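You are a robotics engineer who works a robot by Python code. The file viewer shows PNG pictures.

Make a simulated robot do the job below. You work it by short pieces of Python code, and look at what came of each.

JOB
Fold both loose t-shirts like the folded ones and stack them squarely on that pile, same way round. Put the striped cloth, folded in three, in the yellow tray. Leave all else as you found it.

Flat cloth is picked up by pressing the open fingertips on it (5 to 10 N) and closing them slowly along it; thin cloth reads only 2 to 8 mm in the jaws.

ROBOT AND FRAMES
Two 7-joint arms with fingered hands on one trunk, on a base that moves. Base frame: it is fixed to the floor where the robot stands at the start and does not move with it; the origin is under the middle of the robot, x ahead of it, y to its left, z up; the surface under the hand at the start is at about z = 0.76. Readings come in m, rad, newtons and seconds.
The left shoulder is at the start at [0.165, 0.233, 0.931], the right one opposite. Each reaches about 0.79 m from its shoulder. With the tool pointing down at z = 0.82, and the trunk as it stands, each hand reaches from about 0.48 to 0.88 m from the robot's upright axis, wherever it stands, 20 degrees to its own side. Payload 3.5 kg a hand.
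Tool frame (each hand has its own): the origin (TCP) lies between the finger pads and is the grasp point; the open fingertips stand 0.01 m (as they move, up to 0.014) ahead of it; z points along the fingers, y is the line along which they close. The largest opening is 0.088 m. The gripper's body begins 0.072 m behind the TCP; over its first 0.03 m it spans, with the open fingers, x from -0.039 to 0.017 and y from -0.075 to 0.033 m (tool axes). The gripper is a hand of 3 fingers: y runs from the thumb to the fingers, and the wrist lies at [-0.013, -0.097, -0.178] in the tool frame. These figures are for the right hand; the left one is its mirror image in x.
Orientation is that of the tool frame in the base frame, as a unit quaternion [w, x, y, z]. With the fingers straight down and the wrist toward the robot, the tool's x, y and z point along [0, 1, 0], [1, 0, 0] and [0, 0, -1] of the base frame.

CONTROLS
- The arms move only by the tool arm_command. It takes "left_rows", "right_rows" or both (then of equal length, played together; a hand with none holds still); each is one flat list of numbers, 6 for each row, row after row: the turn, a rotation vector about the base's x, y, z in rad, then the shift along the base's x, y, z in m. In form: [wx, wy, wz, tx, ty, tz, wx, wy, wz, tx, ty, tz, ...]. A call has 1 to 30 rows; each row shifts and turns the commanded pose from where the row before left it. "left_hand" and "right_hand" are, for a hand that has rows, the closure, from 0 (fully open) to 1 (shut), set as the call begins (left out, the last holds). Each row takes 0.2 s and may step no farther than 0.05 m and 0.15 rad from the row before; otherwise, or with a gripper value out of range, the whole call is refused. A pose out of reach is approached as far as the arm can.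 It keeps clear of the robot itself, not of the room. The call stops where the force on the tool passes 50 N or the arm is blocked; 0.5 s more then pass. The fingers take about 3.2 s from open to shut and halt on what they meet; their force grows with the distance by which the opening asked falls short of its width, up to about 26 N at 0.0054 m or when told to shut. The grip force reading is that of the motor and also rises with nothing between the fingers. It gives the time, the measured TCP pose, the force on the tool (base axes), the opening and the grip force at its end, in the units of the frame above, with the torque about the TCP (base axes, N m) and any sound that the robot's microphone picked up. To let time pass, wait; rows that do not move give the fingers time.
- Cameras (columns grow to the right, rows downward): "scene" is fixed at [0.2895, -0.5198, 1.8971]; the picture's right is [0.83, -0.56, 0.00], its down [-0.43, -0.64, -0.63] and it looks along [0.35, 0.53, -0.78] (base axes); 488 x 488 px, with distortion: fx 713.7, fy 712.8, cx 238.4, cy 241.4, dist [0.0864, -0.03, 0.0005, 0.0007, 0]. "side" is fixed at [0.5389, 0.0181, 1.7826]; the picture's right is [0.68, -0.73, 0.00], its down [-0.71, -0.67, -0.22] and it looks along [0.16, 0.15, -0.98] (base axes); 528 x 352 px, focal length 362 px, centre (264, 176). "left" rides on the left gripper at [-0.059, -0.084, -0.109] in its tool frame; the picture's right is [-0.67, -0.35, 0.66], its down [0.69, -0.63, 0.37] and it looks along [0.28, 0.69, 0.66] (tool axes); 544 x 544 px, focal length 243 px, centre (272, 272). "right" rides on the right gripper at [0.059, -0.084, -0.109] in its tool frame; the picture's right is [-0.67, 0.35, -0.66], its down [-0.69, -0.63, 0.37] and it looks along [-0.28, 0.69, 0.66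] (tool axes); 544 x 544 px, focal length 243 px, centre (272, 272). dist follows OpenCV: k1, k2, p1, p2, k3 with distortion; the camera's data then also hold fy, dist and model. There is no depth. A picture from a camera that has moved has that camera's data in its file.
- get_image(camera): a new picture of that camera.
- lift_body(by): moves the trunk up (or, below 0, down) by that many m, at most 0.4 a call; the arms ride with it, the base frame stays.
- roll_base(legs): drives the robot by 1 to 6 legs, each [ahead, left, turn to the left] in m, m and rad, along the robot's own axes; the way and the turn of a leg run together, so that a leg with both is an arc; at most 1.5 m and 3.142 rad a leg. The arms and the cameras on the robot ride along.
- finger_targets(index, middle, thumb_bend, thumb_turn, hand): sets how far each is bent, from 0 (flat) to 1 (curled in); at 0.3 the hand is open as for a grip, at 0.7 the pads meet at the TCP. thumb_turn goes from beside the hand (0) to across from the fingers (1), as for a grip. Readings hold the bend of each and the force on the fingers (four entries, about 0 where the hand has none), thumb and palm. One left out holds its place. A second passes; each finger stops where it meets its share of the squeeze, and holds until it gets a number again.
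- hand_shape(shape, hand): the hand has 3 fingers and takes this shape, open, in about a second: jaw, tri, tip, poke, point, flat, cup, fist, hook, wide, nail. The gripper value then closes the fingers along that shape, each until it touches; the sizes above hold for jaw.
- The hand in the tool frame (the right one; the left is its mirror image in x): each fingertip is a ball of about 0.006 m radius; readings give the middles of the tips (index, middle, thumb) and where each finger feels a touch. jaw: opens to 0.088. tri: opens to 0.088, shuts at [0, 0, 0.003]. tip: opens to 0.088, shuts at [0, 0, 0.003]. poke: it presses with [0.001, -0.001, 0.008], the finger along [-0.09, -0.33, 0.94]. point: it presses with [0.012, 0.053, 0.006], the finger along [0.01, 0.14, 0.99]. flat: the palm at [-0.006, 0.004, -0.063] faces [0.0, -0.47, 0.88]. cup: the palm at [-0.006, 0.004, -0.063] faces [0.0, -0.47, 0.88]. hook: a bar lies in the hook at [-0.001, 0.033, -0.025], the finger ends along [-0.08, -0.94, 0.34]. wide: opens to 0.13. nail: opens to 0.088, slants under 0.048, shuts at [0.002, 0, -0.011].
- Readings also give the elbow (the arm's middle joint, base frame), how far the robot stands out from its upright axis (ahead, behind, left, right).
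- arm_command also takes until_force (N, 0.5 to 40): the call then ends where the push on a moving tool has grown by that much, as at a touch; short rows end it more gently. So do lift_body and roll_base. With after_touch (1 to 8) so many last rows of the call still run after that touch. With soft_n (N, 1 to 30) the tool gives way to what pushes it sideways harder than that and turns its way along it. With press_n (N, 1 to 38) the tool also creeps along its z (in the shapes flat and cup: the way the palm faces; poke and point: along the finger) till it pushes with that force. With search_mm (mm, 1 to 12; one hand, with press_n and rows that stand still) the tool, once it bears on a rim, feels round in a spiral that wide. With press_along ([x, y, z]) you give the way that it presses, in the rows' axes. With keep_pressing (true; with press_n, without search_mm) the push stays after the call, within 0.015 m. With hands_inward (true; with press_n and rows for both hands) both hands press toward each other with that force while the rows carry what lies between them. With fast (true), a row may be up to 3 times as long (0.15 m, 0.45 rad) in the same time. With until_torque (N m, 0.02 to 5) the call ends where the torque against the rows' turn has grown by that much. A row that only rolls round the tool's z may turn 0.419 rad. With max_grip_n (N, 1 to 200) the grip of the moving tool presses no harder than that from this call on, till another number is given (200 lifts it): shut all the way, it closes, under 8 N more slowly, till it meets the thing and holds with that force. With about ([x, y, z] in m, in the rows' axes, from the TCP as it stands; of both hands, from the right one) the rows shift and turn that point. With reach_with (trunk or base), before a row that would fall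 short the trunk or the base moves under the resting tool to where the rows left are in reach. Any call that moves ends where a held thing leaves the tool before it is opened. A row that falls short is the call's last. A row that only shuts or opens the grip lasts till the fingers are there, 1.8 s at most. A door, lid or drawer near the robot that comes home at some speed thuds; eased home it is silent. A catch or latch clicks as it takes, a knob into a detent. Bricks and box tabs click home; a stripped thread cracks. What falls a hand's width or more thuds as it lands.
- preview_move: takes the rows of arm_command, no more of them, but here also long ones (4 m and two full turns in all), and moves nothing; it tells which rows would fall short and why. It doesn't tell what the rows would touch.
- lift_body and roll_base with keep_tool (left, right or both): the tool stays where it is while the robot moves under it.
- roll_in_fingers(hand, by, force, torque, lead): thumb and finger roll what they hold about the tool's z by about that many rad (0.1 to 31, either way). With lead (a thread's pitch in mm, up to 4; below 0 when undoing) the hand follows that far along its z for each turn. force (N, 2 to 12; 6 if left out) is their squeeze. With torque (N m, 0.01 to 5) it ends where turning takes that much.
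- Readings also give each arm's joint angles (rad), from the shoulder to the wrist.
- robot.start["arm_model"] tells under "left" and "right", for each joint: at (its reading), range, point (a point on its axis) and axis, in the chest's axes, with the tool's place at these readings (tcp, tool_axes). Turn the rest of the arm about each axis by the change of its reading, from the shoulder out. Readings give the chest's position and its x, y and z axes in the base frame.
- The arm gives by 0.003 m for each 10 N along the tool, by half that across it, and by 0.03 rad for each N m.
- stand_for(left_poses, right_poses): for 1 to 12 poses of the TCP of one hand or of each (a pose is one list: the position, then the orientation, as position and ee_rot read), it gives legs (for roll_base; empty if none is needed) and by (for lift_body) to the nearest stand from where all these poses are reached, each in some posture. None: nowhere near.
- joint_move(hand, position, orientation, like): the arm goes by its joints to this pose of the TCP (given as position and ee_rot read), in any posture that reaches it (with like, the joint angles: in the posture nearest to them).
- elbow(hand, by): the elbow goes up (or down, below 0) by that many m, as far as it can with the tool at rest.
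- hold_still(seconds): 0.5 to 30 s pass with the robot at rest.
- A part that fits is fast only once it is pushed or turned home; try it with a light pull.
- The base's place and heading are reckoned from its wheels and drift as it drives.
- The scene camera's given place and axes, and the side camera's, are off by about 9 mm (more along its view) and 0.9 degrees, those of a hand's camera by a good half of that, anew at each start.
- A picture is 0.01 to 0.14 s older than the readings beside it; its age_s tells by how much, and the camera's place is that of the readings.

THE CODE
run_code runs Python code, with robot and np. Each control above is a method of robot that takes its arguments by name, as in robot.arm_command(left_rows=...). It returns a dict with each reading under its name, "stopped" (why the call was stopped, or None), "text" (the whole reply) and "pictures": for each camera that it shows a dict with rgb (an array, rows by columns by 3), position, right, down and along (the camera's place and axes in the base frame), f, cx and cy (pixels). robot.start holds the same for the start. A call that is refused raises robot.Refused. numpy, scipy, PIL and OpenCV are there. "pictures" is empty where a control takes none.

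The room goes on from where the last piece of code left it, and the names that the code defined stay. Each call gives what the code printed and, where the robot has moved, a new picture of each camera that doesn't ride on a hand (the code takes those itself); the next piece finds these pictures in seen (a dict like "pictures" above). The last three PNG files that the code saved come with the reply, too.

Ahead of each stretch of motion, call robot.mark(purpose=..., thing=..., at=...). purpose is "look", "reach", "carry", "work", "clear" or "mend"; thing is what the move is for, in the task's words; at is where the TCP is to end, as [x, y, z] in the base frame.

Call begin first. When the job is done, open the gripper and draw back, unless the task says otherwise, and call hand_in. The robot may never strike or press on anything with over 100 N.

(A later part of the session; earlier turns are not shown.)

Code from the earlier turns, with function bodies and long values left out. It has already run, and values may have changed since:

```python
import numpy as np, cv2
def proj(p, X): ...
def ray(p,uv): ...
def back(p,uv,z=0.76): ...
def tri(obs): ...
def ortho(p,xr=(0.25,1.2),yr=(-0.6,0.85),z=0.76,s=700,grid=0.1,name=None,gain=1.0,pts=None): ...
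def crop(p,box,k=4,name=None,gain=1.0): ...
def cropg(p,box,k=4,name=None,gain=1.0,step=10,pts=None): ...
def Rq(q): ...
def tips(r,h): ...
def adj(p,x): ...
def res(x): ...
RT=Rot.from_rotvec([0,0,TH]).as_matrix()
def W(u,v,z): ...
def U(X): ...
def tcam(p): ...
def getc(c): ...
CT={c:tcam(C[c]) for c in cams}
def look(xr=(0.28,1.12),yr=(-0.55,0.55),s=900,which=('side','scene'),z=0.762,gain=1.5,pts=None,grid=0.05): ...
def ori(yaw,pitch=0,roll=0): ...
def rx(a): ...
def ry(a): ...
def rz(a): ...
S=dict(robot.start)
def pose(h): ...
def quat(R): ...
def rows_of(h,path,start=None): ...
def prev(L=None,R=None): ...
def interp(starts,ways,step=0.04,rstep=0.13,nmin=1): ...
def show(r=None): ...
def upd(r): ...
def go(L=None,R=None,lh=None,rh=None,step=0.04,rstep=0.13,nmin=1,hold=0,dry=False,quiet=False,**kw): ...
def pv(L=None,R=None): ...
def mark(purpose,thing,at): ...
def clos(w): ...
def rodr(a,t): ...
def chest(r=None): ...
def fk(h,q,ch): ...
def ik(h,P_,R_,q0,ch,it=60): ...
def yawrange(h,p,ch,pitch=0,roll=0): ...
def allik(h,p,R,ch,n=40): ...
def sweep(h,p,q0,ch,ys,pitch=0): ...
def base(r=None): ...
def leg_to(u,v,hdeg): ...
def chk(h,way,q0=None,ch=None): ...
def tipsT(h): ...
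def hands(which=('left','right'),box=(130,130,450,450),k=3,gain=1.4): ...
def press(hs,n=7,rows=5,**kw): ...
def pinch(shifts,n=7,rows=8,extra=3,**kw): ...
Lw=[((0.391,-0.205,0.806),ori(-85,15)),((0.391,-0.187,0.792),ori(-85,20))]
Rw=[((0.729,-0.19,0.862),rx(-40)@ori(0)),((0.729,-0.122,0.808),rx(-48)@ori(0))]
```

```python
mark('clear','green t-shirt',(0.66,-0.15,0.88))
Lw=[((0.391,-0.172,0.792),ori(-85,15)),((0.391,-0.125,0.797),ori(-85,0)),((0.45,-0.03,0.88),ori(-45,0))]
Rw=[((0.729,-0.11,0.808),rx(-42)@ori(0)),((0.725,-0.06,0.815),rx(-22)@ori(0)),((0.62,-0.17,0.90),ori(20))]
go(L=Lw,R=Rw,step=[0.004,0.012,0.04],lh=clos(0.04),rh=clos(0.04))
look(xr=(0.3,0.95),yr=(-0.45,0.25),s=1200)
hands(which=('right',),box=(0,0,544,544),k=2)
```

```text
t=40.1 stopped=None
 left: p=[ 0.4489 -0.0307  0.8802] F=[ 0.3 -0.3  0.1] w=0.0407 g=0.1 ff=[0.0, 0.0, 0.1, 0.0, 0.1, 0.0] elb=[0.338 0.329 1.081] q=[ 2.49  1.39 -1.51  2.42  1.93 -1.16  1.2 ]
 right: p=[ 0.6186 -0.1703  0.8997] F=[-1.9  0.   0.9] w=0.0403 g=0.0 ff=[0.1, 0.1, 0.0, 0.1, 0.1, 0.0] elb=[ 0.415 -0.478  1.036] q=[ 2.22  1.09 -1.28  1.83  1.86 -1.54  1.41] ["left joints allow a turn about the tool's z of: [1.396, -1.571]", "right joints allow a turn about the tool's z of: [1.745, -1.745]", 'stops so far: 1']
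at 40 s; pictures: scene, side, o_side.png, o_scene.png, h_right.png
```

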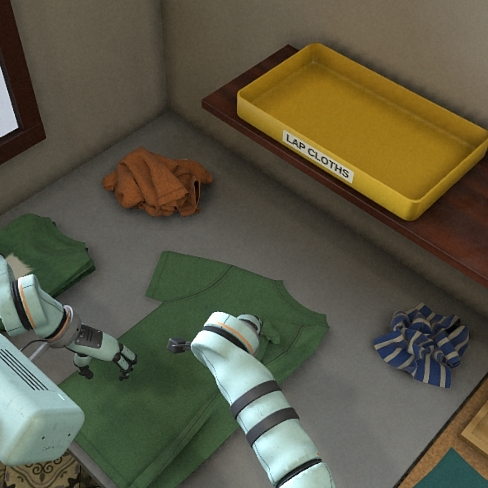

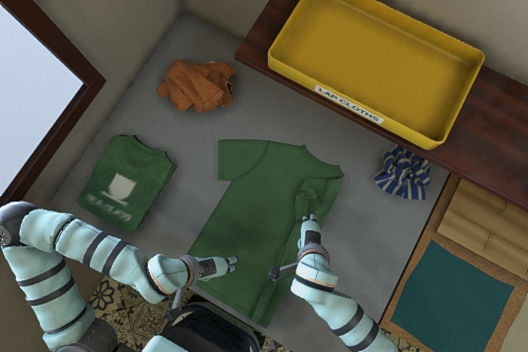

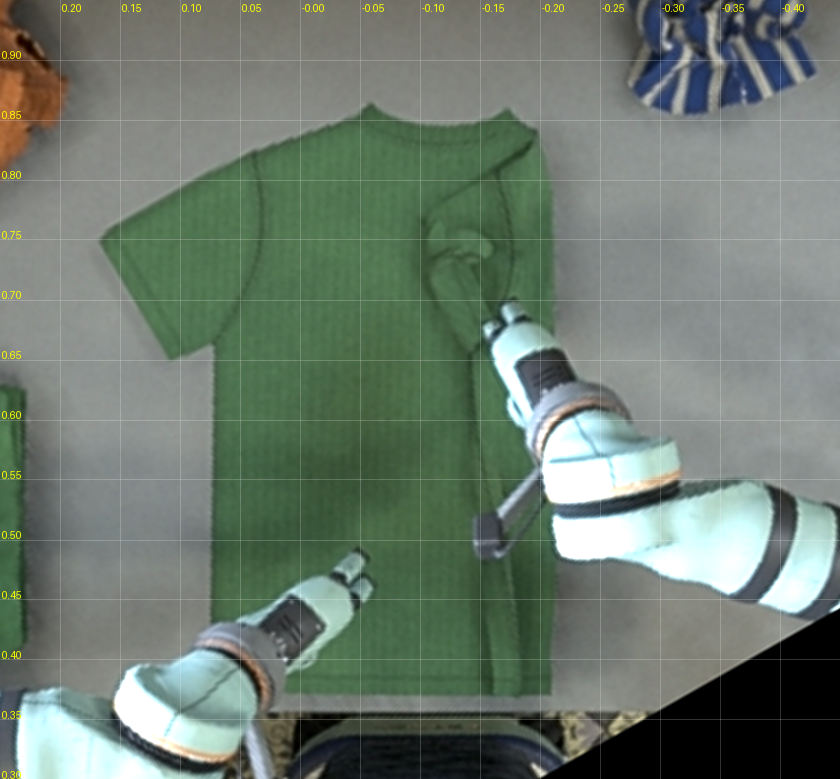

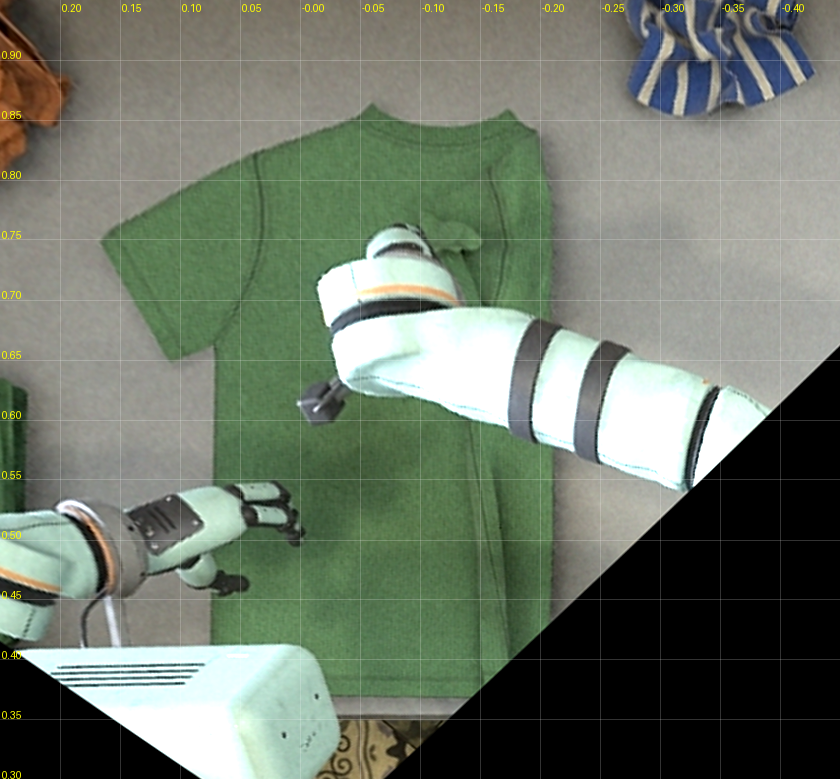

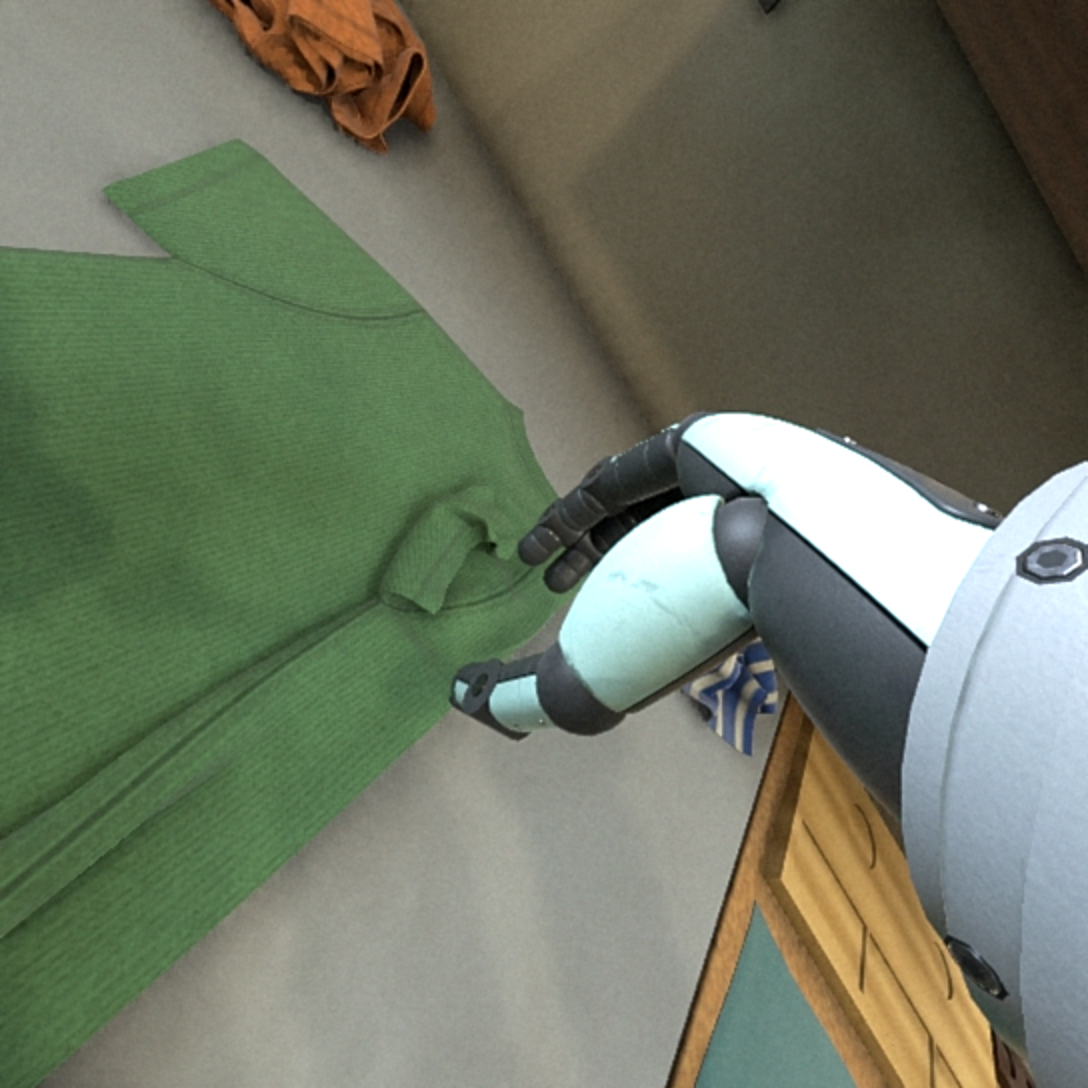

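```python
Lw=[((0.43,-0.17,0.83),ori(-85,-2)),((0.43,-0.193,0.783),ori(-85,-2))]
Rw=[((0.715,-0.205,0.85),ori(88,3)),((0.722,-0.192,0.783),ori(95,3))]
Lw2=Lw+[((0.43,-0.15,0.775),ori(-85,-2))]; Rw2=Rw+[((0.718,-0.148,0.775),ori(95,3)),((0.715,-0.10,0.79),ori(90,3))]
chk('left',Lw2); chk('right',Rw2)
go(L=Lw2+[Lw2[-1]],R=Rw2,dry=True)
```

```text
left [ 0.43 -0.17  0.83] [ 2.29  0.87 -1.44  2.08  2.   -0.96  0.51] e 0.0 elb [0.44 0.21 1.04] wr [ 0.43 -0.08  1.01]
   left [ 0.43  -0.193  0.783] [ 2.23  0.76 -1.51  2.05  1.82 -0.89  0.58] e 0.0 elb [0.45 0.18 1.02] wr [ 0.43 -0.1   0.96]
   left [ 0.43  -0.15   0.775] [ 2.19  0.9  -1.52  2.16  1.8  -0.88  0.53] e 0.0 elb [0.44 0.22 1.01] wr [ 0.43 -0.06  0.96]
   right [ 0.715 -0.205  0.85 ] [ 1.96  0.75 -0.98  0.78  2.54 -1.78 -0.49] e 0.0 elb [ 0.46 -0.41  0.96] wr [ 0.72 -0.31  1.02]
   right [ 0.722 -0.192  0.783] [ 1.9   0.62 -0.97  0.59  2.53 -1.81 -0.71] e 0.0 elb [ 0.47 -0.37  0.93] wr [ 0.74 -0.3   0.96]
   right [ 0.718 -0.148  0.775] [ 1.91  0.54 -0.98  0.58  2.48 -1.73 -0.7 ] e 0.0 elb [ 0.47 -0.35  0.92] wr [ 0.74 -0.25  0.95]
   right [ 0.715 -0.1    0.79 ] [ 1.96  0.48 -1.02  0.62  2.41 -1.6  -0.59] e 0.0 elb [ 0.47 -0.33  0.93] wr [ 0.73 -0.21  0.96]
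16 rows: every row is in reach
at 40 s; pictures: scene, side
```

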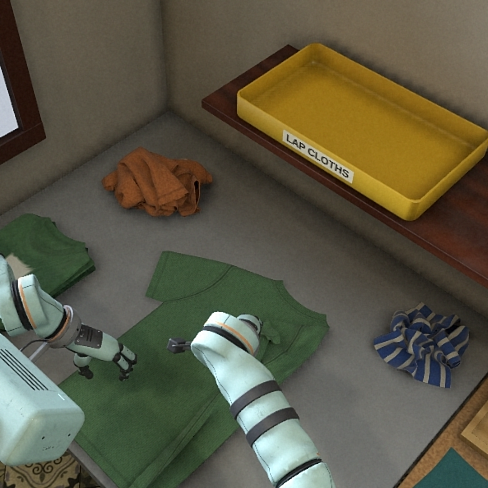

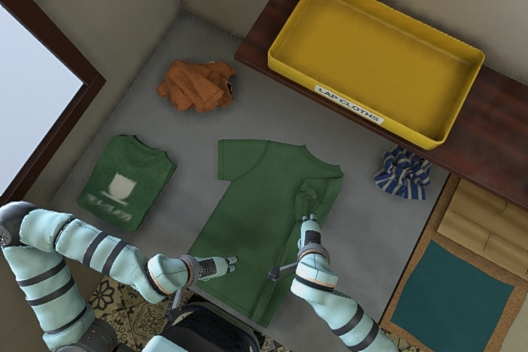

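```python
mark('mend','green t-shirt',(0.72,-0.15,0.775))
go(L=Lw,R=Rw,lh=clos(0.004),rh=clos(0.004),quiet=True)
press(['left','right'],3.5,7)
print(tipsT('left'),tipsT('right'))
hands(box=(100,130,500,530),k=2)
```

```text
t=45.3 stopped=None
 left: p=[ 0.4316 -0.1923  0.7754] F=[0.5 0.4 1.1] w=0.0057 g=0.1 ff=[0.0, 0.1, 0.0, 0.1, 0.0, 0.0] elb=[0.452 0.18  1.014] q=[ 2.2   0.76 -1.5   2.06  1.78 -0.91  0.62]
 right: p=[ 0.7233 -0.1917  0.7798] F=[-0.5 -0.9  1.4] w=0.0037 g=0.0 ff=[0.0, 0.1, 0.0, 0.0, 0.0, 0.1] elb=[ 0.466 -0.376  0.921] q=[ 1.86  0.62 -0.87  0.64  2.45 -1.83 -0.67] ["left joints allow a turn about the tool's z of: [1.571, -1.571]", "right joints allow a turn about the tool's z of: [3.142, 0.0]", 'stops so far: 1']
[[ 0.4269 -0.2006  0.7716]
 [ 0.4414 -0.1997  0.7719]
 [ 0.4312 -0.1835  0.7743]] [[ 0.7178 -0.1842  0.7769]
 [ 0.7319 -0.1832  0.7774]
 [ 0.7239 -0.1997  0.7773]]
at 45 s; pictures: scene, side, h_left.png, h_right.png
```

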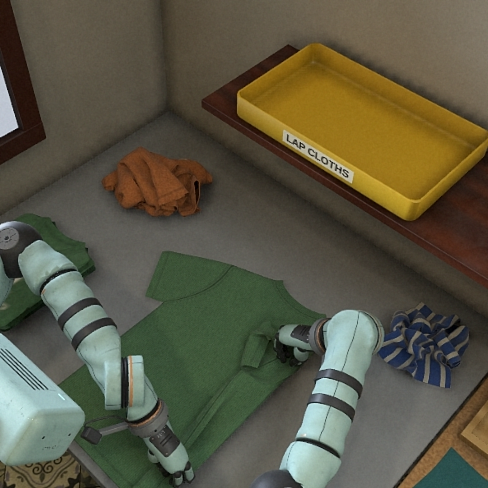

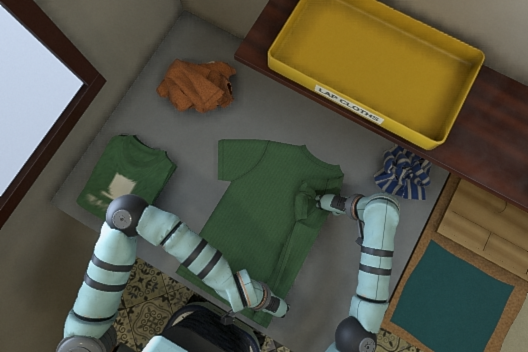

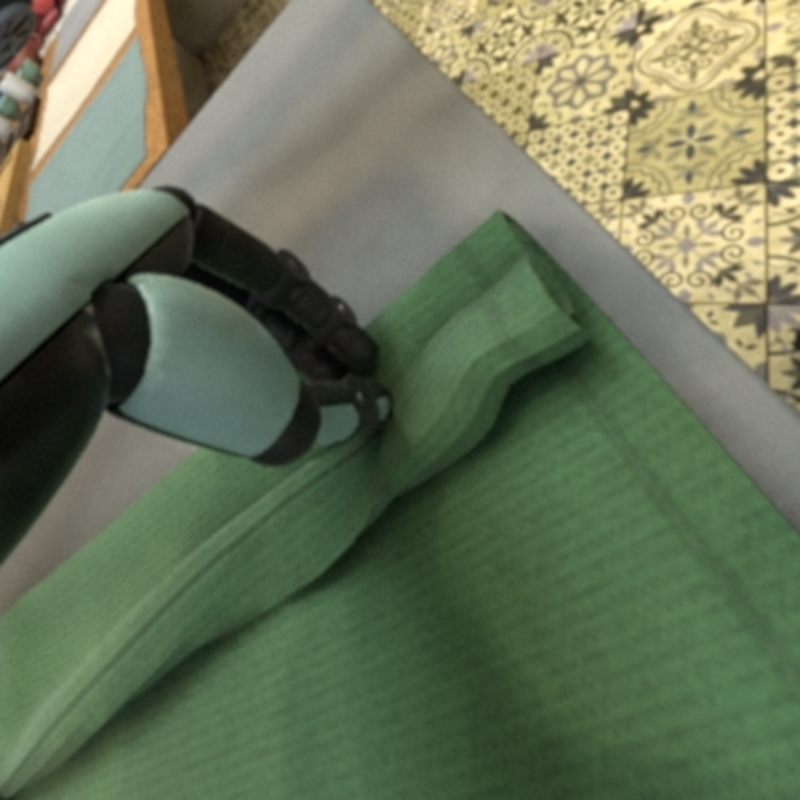

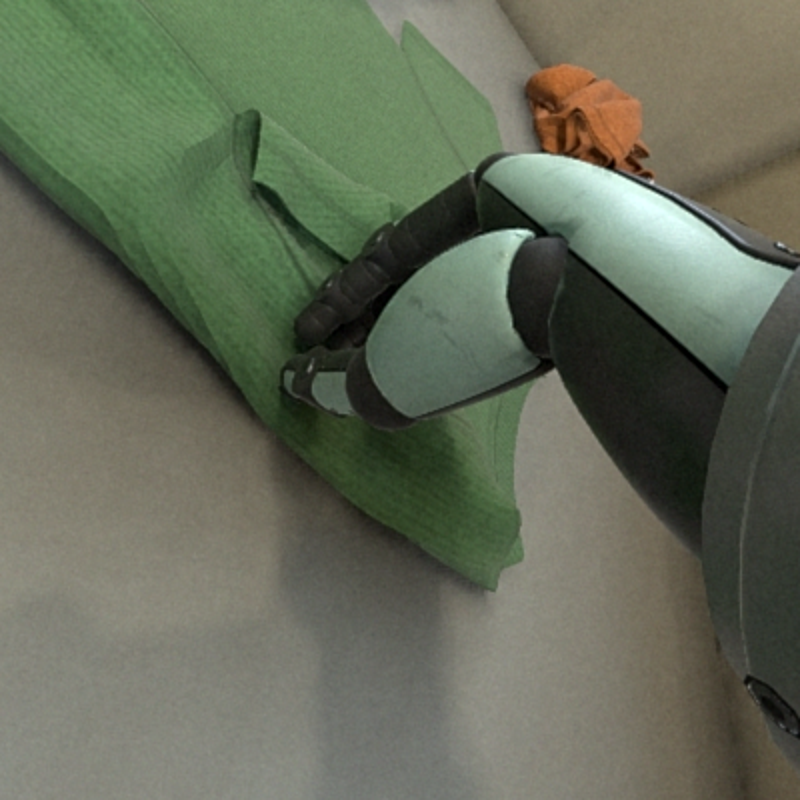

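```python
go(L=[((0.4316,-0.1923,0.7735),ori(-85,-2))],R=[((0.7233,-0.1917,0.7735),ori(95,3))],press_n=4,press_along=[0,0,-1],hold=2)
def spread(ds,ws,rows=16,extra=1,n=4):
    k={}
    for h,d in ds.items():
        d=RT@np.array([d[0],d[1],0.0])/rows
        k[h+'_rows']=[0,0,0,float(d[0]),float(d[1]),0]*rows+[0.0]*6*extra; k[h+'_hand']=clos(ws[h])
    if n: k.update(press_n=n,press_along=[0,0,-1])
    r=upd(robot.arm_command(**k)); show(r); return r
spread({'left':(-0.0035,0.040),'right':(-0.0035,0.041)},{'left':0.088,'right':0.088},rows=15)
print(tipsT('left'),tipsT('right'))
hands(box=(60,130,500,530),k=2)
look(xr=(0.3,0.95),yr=(-0.45,0.25),s=1200,which=('side',))
```

```text
t=46.2 stopped=None
 left: p=[ 0.4311 -0.1925  0.7744] F=[0.6 1.5 3.7] w=0.0020 g=0.1 ff=[0.1, 0.0, 0.0, 0.1, 0.1, 0.0] elb=[0.452 0.18  1.014] q=[ 2.2   0.76 -1.5   2.07  1.77 -0.91  0.61]
 right: p=[ 0.7228 -0.1916  0.7754] F=[-0.7 -1.4  1.9] w=0.0037 g=0.0 ff=[0.1, 0.1, 0.0, 0.0, 0.0, 0.0] elb=[ 0.466 -0.377  0.918] q=[ 1.86  0.62 -0.87  0.65  2.44 -1.82 -0.67] ["left joints allow a turn about the tool's z of: [1.571, -1.745]", "right joints allow a turn about the tool's z of: [3.142, 0.0]", 'stops so far: 1']
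t=49.9 stopped=None
 left: p=[ 0.4283 -0.154   0.7709] F=[ 1.3 -1.5  4.4] w=0.0812 g=0.1 ff=[0.0, 3.4, 0.1, 0.0, 0.0, 0.0] elb=[0.443 0.22  1.01 ] q=[ 2.16  0.89 -1.49  2.18  1.75 -0.9   0.58]
 right: p=[ 0.7194 -0.1506  0.7707] F=[-0.4 -2.7  4.9] w=0.0814 g=0.1 ff=[0.0, 0.0, 0.0, 0.0, 0.0, 0.1] elb=[ 0.467 -0.354  0.915] q=[ 1.87  0.54 -0.87  0.64  2.39 -1.75 -0.66] ["left joints allow a turn about the tool's z of: [1.571, -1.92]", "right joints allow a turn about the tool's z of: [2.967, 0.0]", 'stops so far: 1']
[[ 0.4274 -0.2034  0.768 ]
 [ 0.4413 -0.2026  0.7667]
 [ 0.4241 -0.1041  0.7722]] [[ 0.7101 -0.1016  0.7716]
 [ 0.7237 -0.0998  0.77  ]
 [ 0.7242 -0.1997  0.7667]]
at 51 s; pictures: scene, side, h_left.png, h_right.png, o_side.png
```

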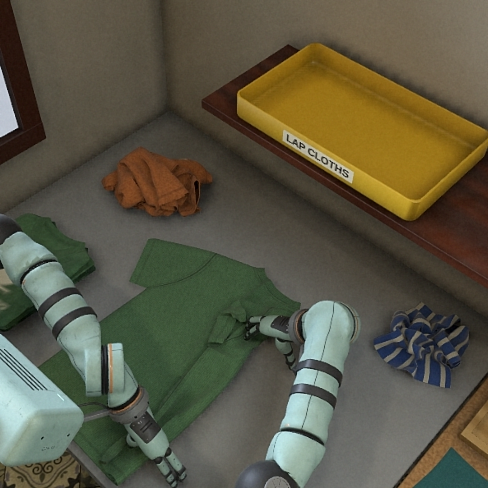

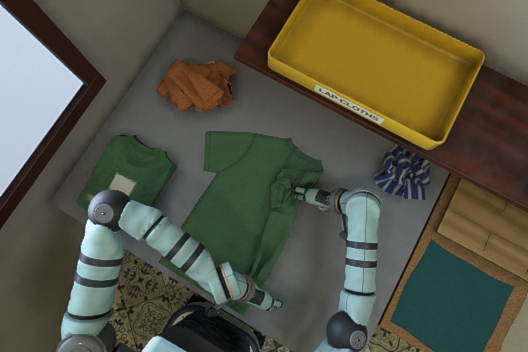

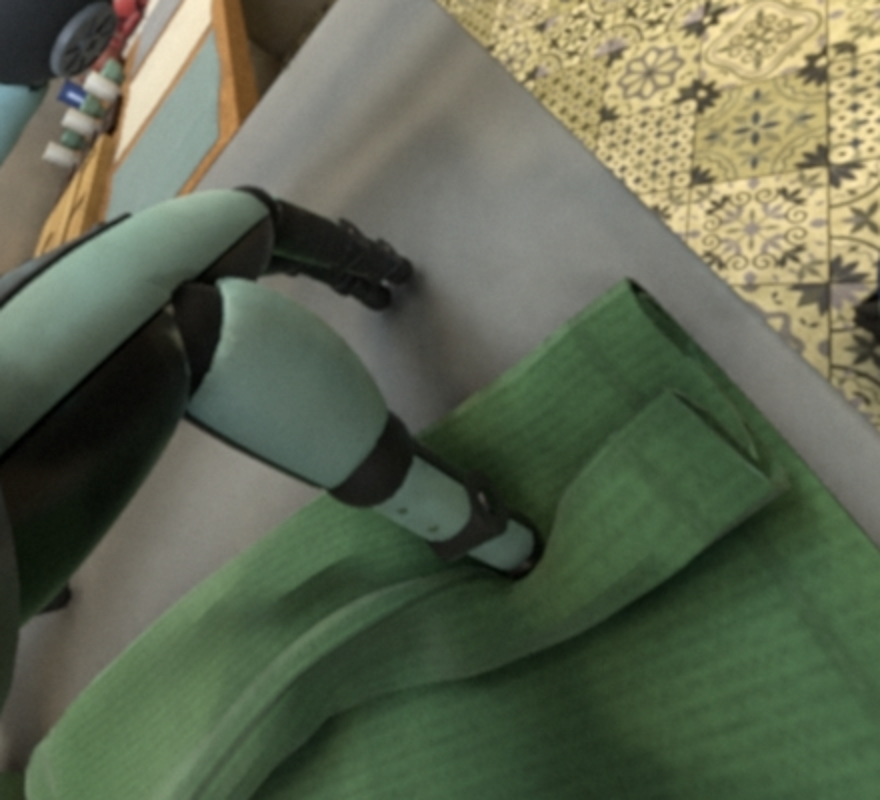

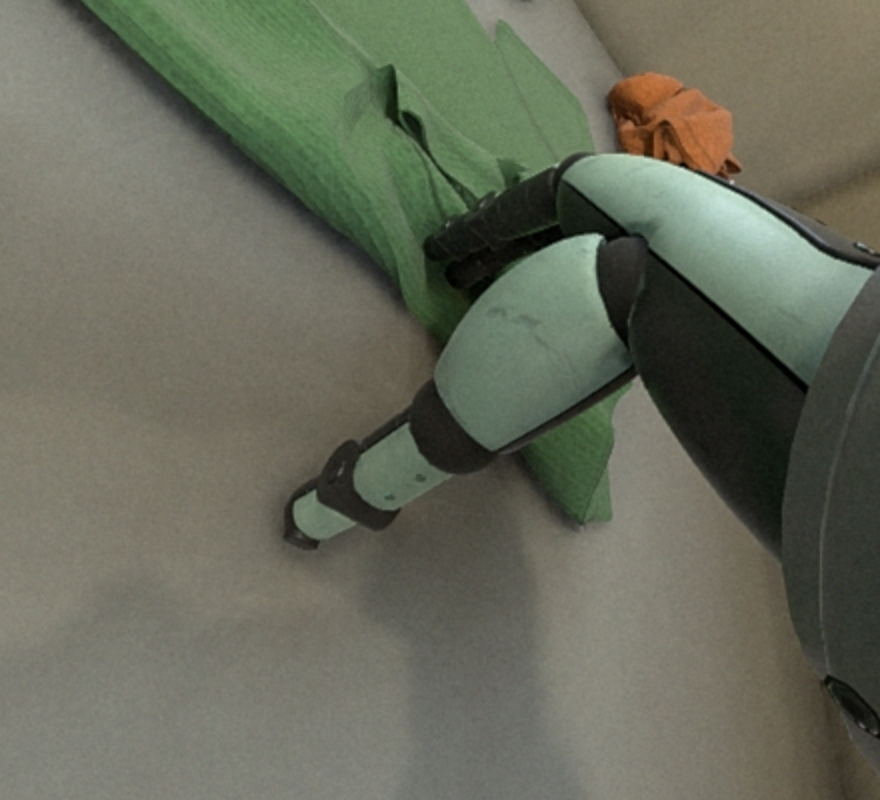

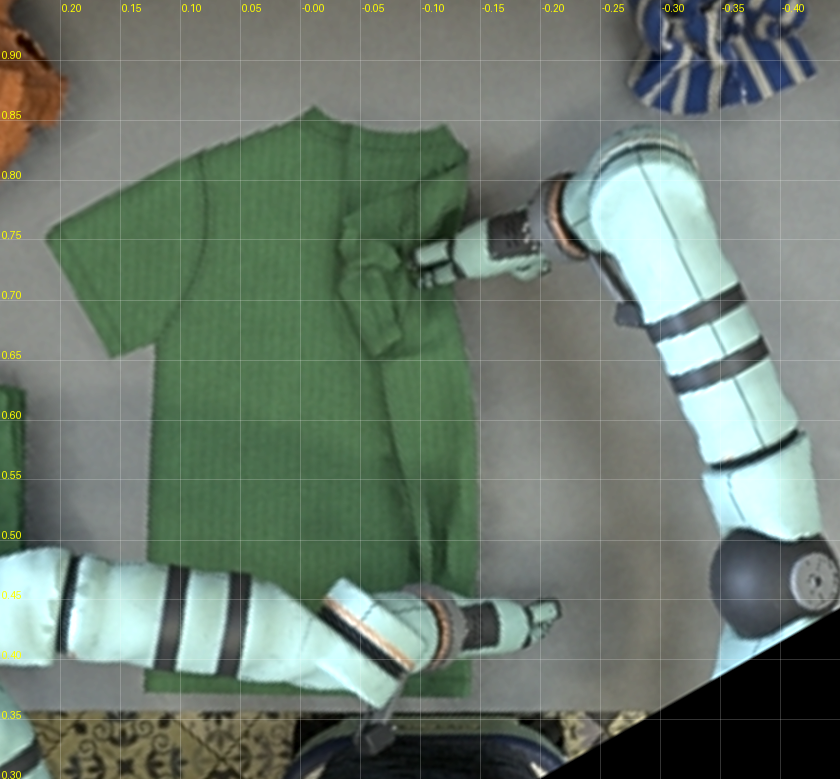

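```python
mark('mend','green t-shirt',(0.72,-0.23,0.772))
pl,Rl=pose('left'); pr,Rr=pose('right')
go(L=[(pl+[0.003,-0.074,0],Rl)],R=[(pr+[0.006,-0.084,0],Rr)],step=0.01,press_n=4,press_along=[0,0,-1])
look(xr=(0.3,0.95),yr=(-0.45,0.25),s=1200,which=('side',))
hands(box=(60,130,500,530),k=2)
print(tipsT('left'),tipsT('right'))
```

```text
t=53.1 stopped=None
 left: p=[ 0.4309 -0.2276  0.7708] F=[-0.1  0.6  3.7] w=0.0803 g=0.1 ff=[0.0, 2.8, 0.0, 0.0, 0.1, 0.1] elb=[0.457 0.145 1.008] q=[ 2.21  0.64 -1.49  1.97  1.75 -0.92  0.64]
 right: p=[ 0.7249 -0.2334  0.7704] F=[-0.6  0.5  4.7] w=0.0807 g=0.1 ff=[0.1, 0.0, 0.0, 0.0, 0.3, 0.0] elb=[ 0.462 -0.397  0.912] q=[ 1.81  0.67 -0.81  0.64  2.45 -1.89 -0.7 ] ["left joints allow a turn about the tool's z of: [1.571, -1.571]", "right joints allow a turn about the tool's z of: [3.316, 0.0]", 'stops so far: 1']
[[ 0.4301 -0.277   0.7677]
 [ 0.444  -0.2762  0.7664]
 [ 0.4266 -0.1777  0.7723]] [[ 0.7154 -0.1844  0.7713]
 [ 0.7285 -0.1828  0.7705]
 [ 0.7299 -0.2825  0.7664]]
at 54 s; pictures: scene, side, o_side.png, h_left.png, h_right.png
```

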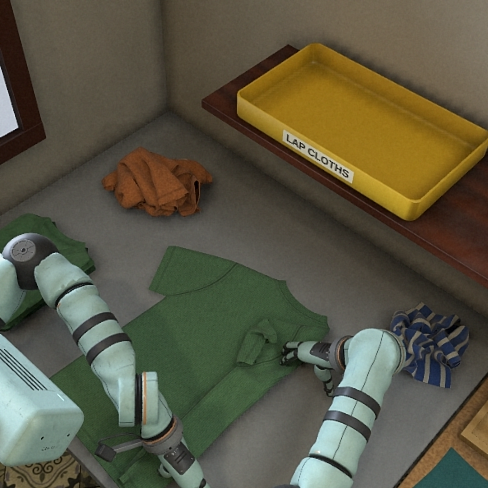

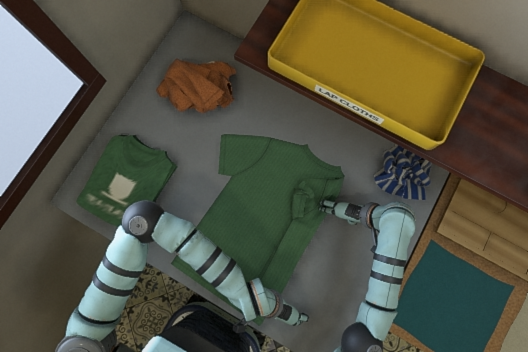

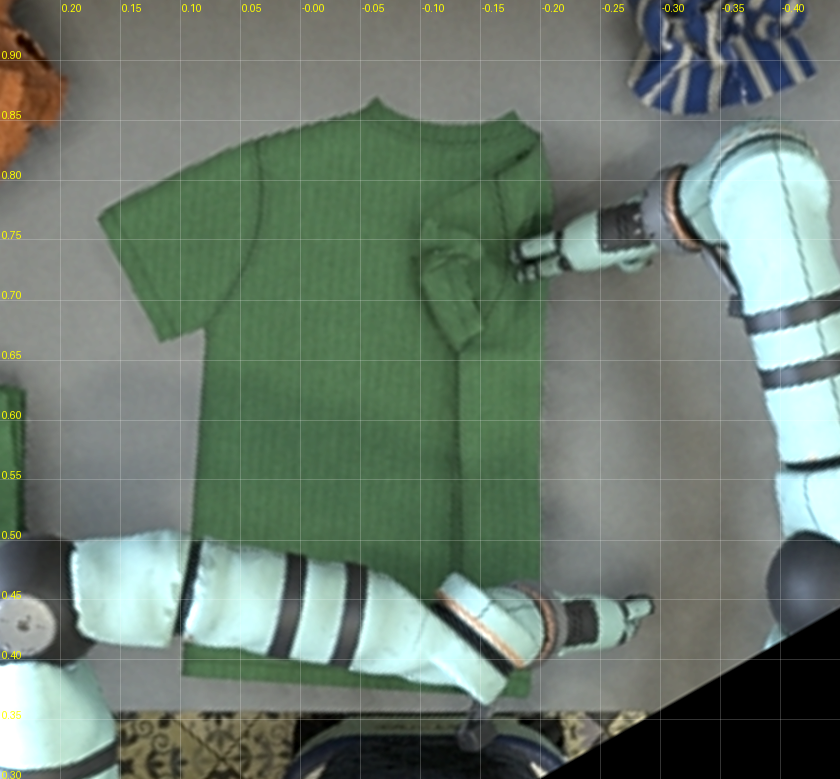

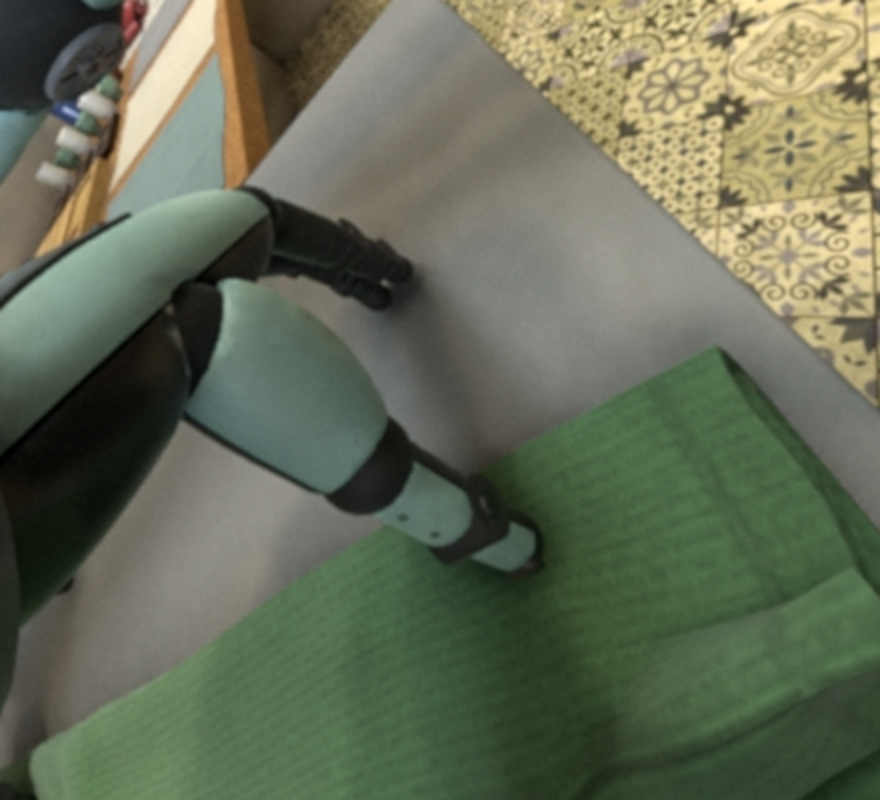

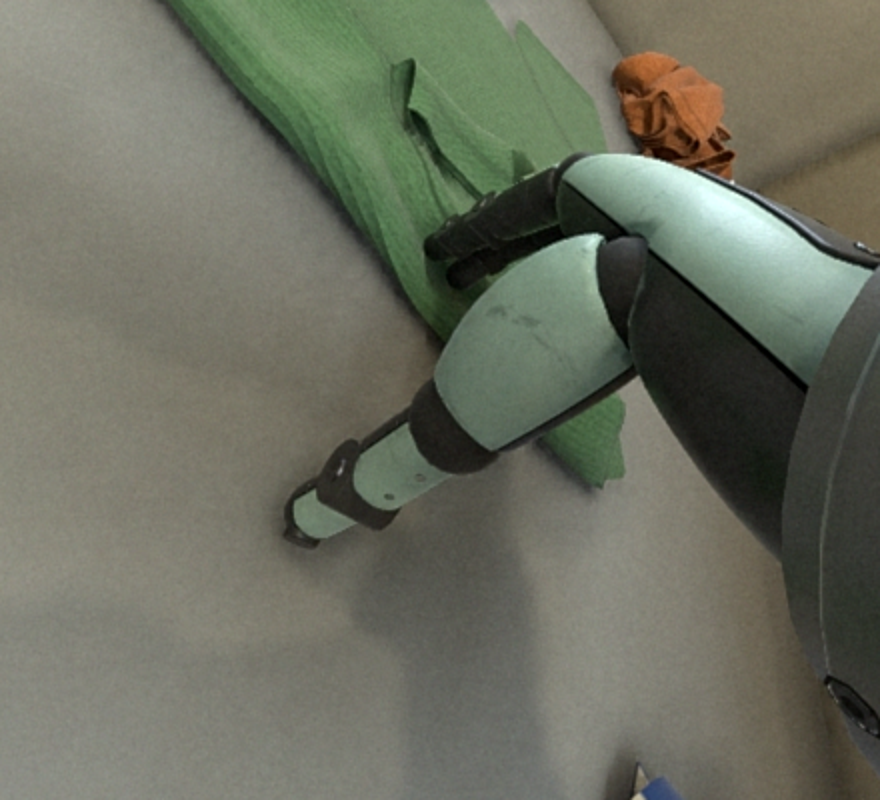

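```python
def tcp_for(tip,R,off): return np.array(tip)-R@np.array(off)
fo=np.mean(S['right_fingertips'][:2],axis=0)
R1=ori(95,-8)
way=[(tcp_for((0.722,-0.182,0.785),R1,fo),R1),(tcp_for((0.718,-0.14,0.783),R1,fo),R1),(tcp_for((0.708,-0.05,0.781),R1,fo),R1)]
chk('right',way)
go(R=way,step=0.012,dry=True)
mark('mend','green t-shirt',way[-1][0])
go(R=way,step=0.012)
look(xr=(0.3,0.95),yr=(-0.45,0.25),s=1200,which=('side',))
hands(which=('right',),box=(60,60,500,530),k=2)
```

```text
right [ 0.725 -0.231  0.794] [ 1.93  0.61 -0.91  0.56  2.38 -1.97 -0.62] e 0.0 elb [ 0.47 -0.37  0.94] wr [ 0.74 -0.3   0.98]
   right [ 0.721 -0.189  0.792] [ 1.95  0.54 -0.92  0.56  2.35 -1.92 -0.58] e 0.0 elb [ 0.47 -0.35  0.94] wr [ 0.74 -0.26  0.98]
   right [ 0.711 -0.099  0.79 ] [ 2.06  0.3  -0.95  0.32  2.29 -1.83 -0.62] e 0.0 elb [ 0.46 -0.27  0.95] wr [ 0.73 -0.17  0.98]
15 rows: every row is in reach
t=59.9 stopped=None
 left: p=[ 0.4311 -0.2274  0.7708] F=[-0.7 -0.4  4.3] w=0.0812 g=0.0 ff=[0.0, 3.4, 0.1, 0.0, 0.1, 0.0] elb=[0.458 0.146 1.008] q=[ 2.21  0.64 -1.49  1.97  1.75 -0.92  0.64]
 right: p=[ 0.7111 -0.1005  0.7884] F=[-1.  -0.3  2.4] w=0.0810 g=0.1 ff=[0.0, 0.0, 0.0, 0.0, 0.1, 0.1] elb=[ 0.465 -0.286  0.945] q=[ 2.02  0.36 -0.91  0.47  2.24 -1.84 -0.53] ["right joints allow a turn about the tool's z of: [2.443, 0.0]", 'stops so far: 1']
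at 60 s; pictures: scene, side, o_side.png, h_right.png
```

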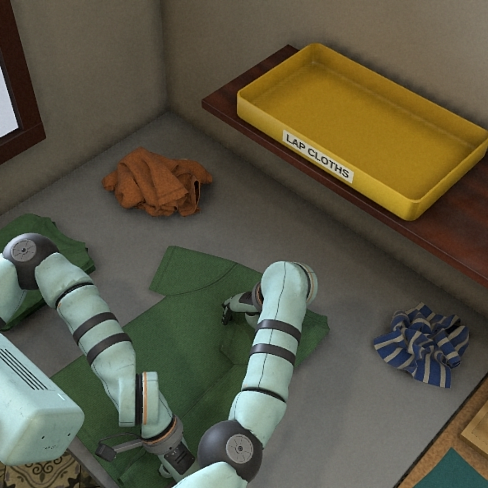

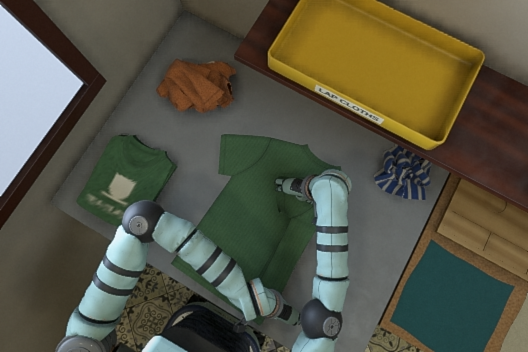

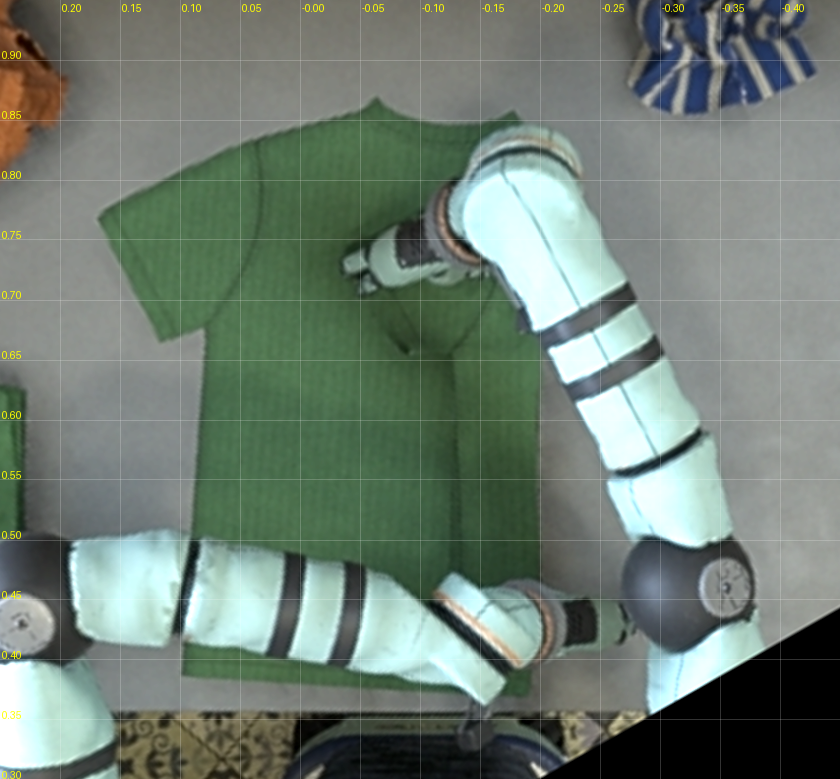

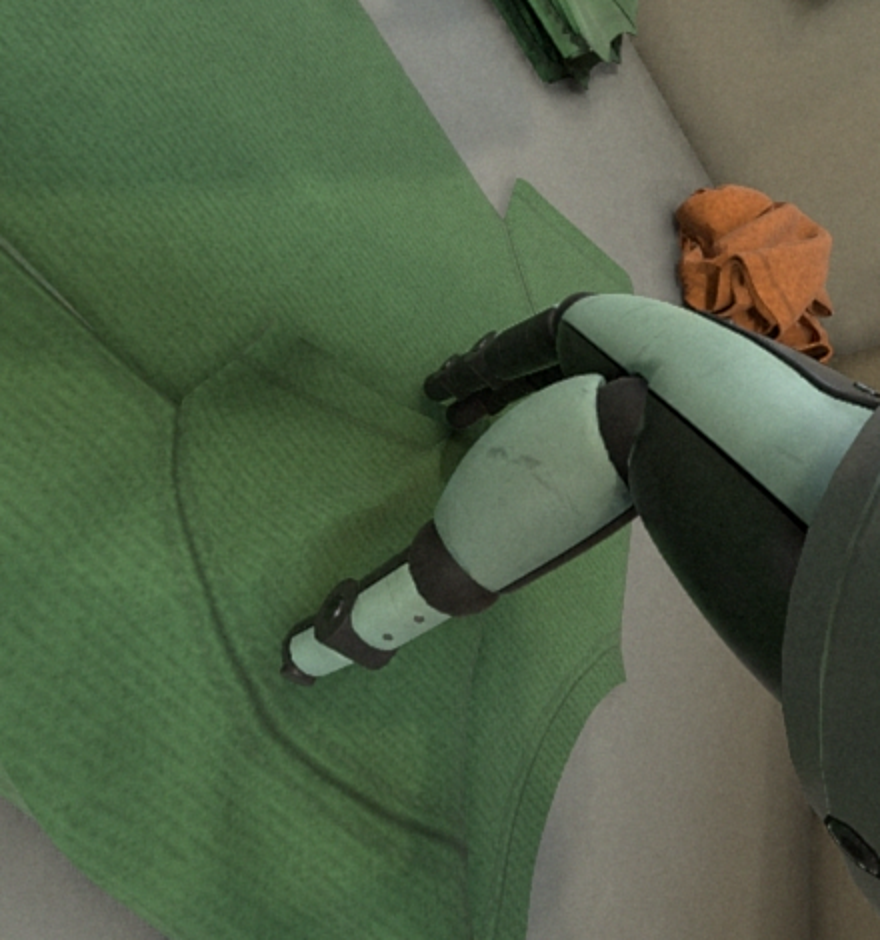

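```python
def sim(L=None,R=None,step=0.04,q0=None,verbose=False):
    ways={h:w for h,w in (('left',L),('right',R)) if w}
    paths=interp({h:pose(h) for h in ways},ways,step); ch=chest()
    for h in ways:
        q=np.array(S[h+'_joint angles']); E=[];Wr=[];es=[];Q=[]
        for p,R_ in paths[h]:
            q,e,pts=ik(h,p,R_,q,ch,40); E.append(pts[3]); Wr.append(pts[5]); es.append(e); Q.append(q)
        E=np.array(E);Wr=np.array(Wr);Q=np.array(Q)
        print(f' {h}: maxerr {max(es):.3f} elbow zmin {E[:,2].min():.3f} v[{E[:,1].min():.2f},{E[:,1].max():.2f}] end {np.round(E[-1],2)} wrist zmin {Wr[:,2].min():.2f} zmax {Wr[:,2].max():.2f} umax {Wr[:,0].max():.2f} vmax {Wr[:,1].max():.2f} qend {np.round(q,2)} q4[{Q[:,3].min():.2f},{Q[:,3].max():.2f}]')
    go(L=L,R=R,step=step,dry=True)
def dirv(y): return np.array([np.cos(np.radians(y)),np.sin(np.radians(y)),0])
yl=-64; eL=np.array([0.733,0.151,0]); gL=eL+dirv(yl)*(0.018-0.004)
yr_=86; eR=np.array([0.405,0.0965,0]); gR=eR-dirv(yr_)*(0.018-0.004)
Z=lambda p,z:np.array([p[0],p[1],z])
Lw=[((0.45,-0.21,0.82),ori(-85)),((0.62,0.09,0.87),ori(-64)),(Z(gL,0.82),ori(yl)),(Z(gL,0.778),ori(yl))]
Rw=[((0.69,-0.12,0.84),ori(90)),((0.52,-0.16,0.88),ori(80)),(Z(gR,0.83),ori(yr_)),(Z(gR,0.778),ori(yr_))]
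sim(Lw,Rw)
Lf=[((0.73,0.09,0.85),ori(-70)),((0.725,-0.02,0.875),ori(-85,-5)),((0.72,-0.11,0.845),ori(-95,-10)),((0.715,-0.15,0.80),ori(-100,-15))]
Rf=[((0.403,0.05,0.805),ori(86,5)),((0.40,0.0,0.822),ori(86,12)),((0.397,-0.04,0.807),ori(86,18)),((0.396,-0.06,0.79),ori(86,20))]
sim(Lw+Lf,Rw+Rf)
```

```text
left: maxerr 0.000 elbow zmin 0.951 v[0.16,0.35] end [0.43 0.28 0.95] wrist zmin 0.96 zmax 1.05 umax 0.71 vmax 0.23 qend [ 1.87  1.04 -1.3   0.9   2.55 -1.38 -0.55] q4[0.88,1.98]
 right: maxerr 0.000 elbow zmin 0.913 v[-0.51,-0.29] end [ 0.47 -0.29  0.91] wrist zmin 0.96 zmax 1.06 umax 0.72 vmax -0.02 qend [ 1.94  0.36 -1.16  1.83  1.66 -1.33  0.78] q4[0.67,2.05]
21 rows: every row is in reach
 left: maxerr 0.024 elbow zmin 0.951 v[0.01,0.35] end [0.44 0.01 0.97] wrist zmin 0.96 zmax 1.06 umax 0.73 vmax 0.23 qend [ 2.19  0.17 -1.42  0.18  2.65 -1.8  -0.7 ] q4[0.18,1.98]
 right: maxerr 0.000 elbow zmin 0.844 v[-0.51,-0.29] end [ 0.42 -0.49  0.84] wrist zmin 0.92 zmax 1.06 umax 0.72 vmax -0.02 qend [ 1.46  0.9  -0.87  2.4   1.49 -1.05  0.57] q4[0.67,2.40]
32 rows: left hand would fall short: row 15, 16 (row 15: the arm is stretched; short by 0.061 m and 0.14 rad; no clear posture reaches the last pose from here; it does with the base 0.1 m ahead and 0.0 to the left; it does with the tool turned by [0.035, -0.506, -0.14] rad about the base axes; with reach_with the robot looks for a place from which the rows are in reach)
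at 62 s; pictures: scene, side
```

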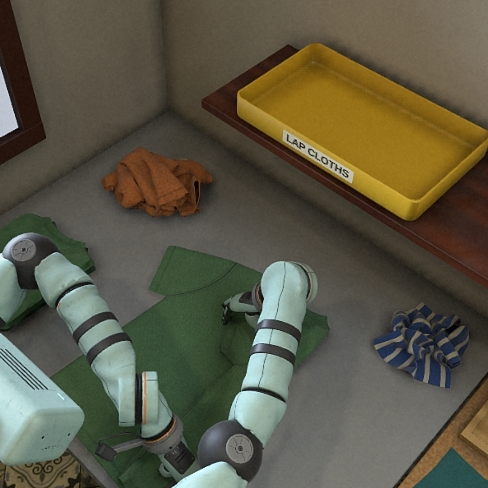

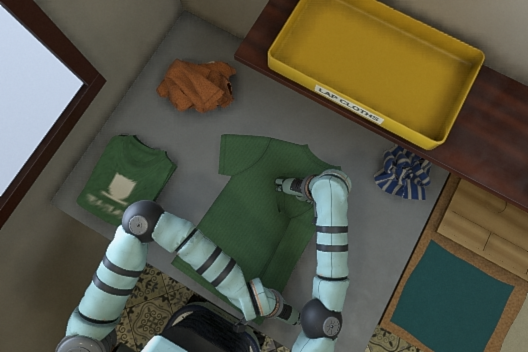

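```python
eL=np.array([0.722,0.1455,0]); gL=eL+dirv(yl)*(0.018-0.004)
Lw=[((0.45,-0.21,0.82),ori(-85)),((0.62,0.09,0.87),ori(-64)),(Z(gL,0.82),ori(yl)),(Z(gL,0.779),ori(yl))]
Rw=[((0.69,-0.12,0.84),ori(90)),((0.52,-0.16,0.88),ori(80)),(Z(gR,0.83),ori(yr_)),(Z(gR,0.779),ori(yr_))]
Lf=[((0.725,0.08,0.845),ori(-70)),((0.72,-0.02,0.87),ori(-80,0,4)),((0.712,-0.10,0.84),ori(-88,0,8)),((0.708,-0.14,0.80),ori(-92,0,10))]
sim(Lw+Lf,Rw+Rf)
mark('reach','green t-shirt',Z(gL,0.772))
go(L=Lw,R=Rw,lh=clos(0.024),rh=clos(0.024))
r=upd(robot.elbow(hand='right',by=0.10)); show()
print(tipsT('left'),tipsT('right'))
def horth(h,c,half=0.07,s=5000,z=0.763,name=None,gain=1.5,tipsz=True):
    CT[h]=getc(h); return ortho(CT[h],(c[0]-half,c[0]+half),(c[1]-half,c[1]+half),z,s,0.02,name or f'h_{h}.png',gain,tipsT(h))
horth('left',gL); horth('right',gR)
look(xr=(0.3,0.95),yr=(-0.45,0.25),s=1200,which=('side',))
```

```text
left: maxerr 0.000 elbow zmin 0.954 v[0.13,0.35] end [0.47 0.13 0.96] wrist zmin 0.96 zmax 1.05 umax 0.70 vmax 0.23 qend [ 2.05  0.56 -1.3   0.88  2.39 -1.29 -0.63] q4[0.88,1.98]
 right: maxerr 0.000 elbow zmin 0.844 v[-0.51,-0.29] end [ 0.42 -0.49  0.84] wrist zmin 0.92 zmax 1.06 umax 0.72 vmax -0.02 qend [ 1.46  0.9  -0.87  2.4   1.49 -1.05  0.57] q4[0.67,2.40]
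33 rows: every row is in reach
t=69.9 stopped=None
 left: p=[0.7285 0.133  0.777 ] F=[-0.2 -0.8  0.4] w=0.0231 g=0.1 ff=[0.0, 0.1, 0.0, 0.0, 0.1, 0.0] elb=[0.414 0.297 0.956] q=[ 1.87  1.11 -1.3   1.05  2.5  -1.33 -0.5 ]
 right: p=[0.4031 0.0828 0.7789] F=[-0.9 -1.7  1.3] w=0.0218 g=0.0 ff=[0.0, 0.0, 0.1, 0.0, 0.0, 0.0] elb=[ 0.466 -0.295  0.931] q=[ 1.99  0.38 -1.2   1.85  1.67 -1.27  0.8 ] ["left joints allow a turn about the tool's z of: [0.524, -2.967]", "right joints allow a turn about the tool's z of: [1.047, -1.571]", 'stops so far: 1']
t=71.0 stopped=None
 left: p=[0.7279 0.133  0.7776] F=[-0.2 -0.5  0.4] w=0.0231 g=0.1 ff=[0.1, 0.0, 0.0, 0.0, 0.0, 0.1] elb=[0.414 0.298 0.956] q=[ 1.87  1.11 -1.3   1.05  2.5  -1.33 -0.49]
 right: p=[0.404  0.0832 0.7787] F=[-1.3 -0.8  0.1] w=0.0218 g=0.1 ff=[0.1, 0.0, 0.1, 0.0, 0.1, 0.1] elb=[ 0.453 -0.291  1.024] q=[ 2.3   0.46 -1.52  1.85  1.73 -0.86  0.73] ['stops so far: 1']
[[0.7314 0.1141 0.7748]
 [0.7437 0.121  0.7748]
 [0.7195 0.1487 0.7754]] [[0.4001 0.1008 0.776 ]
 [0.4141 0.1003 0.7746]
 [0.4019 0.0655 0.7758]]
at 71 s; pictures: scene, side, h_left.png, h_right.png, o_side.png
```

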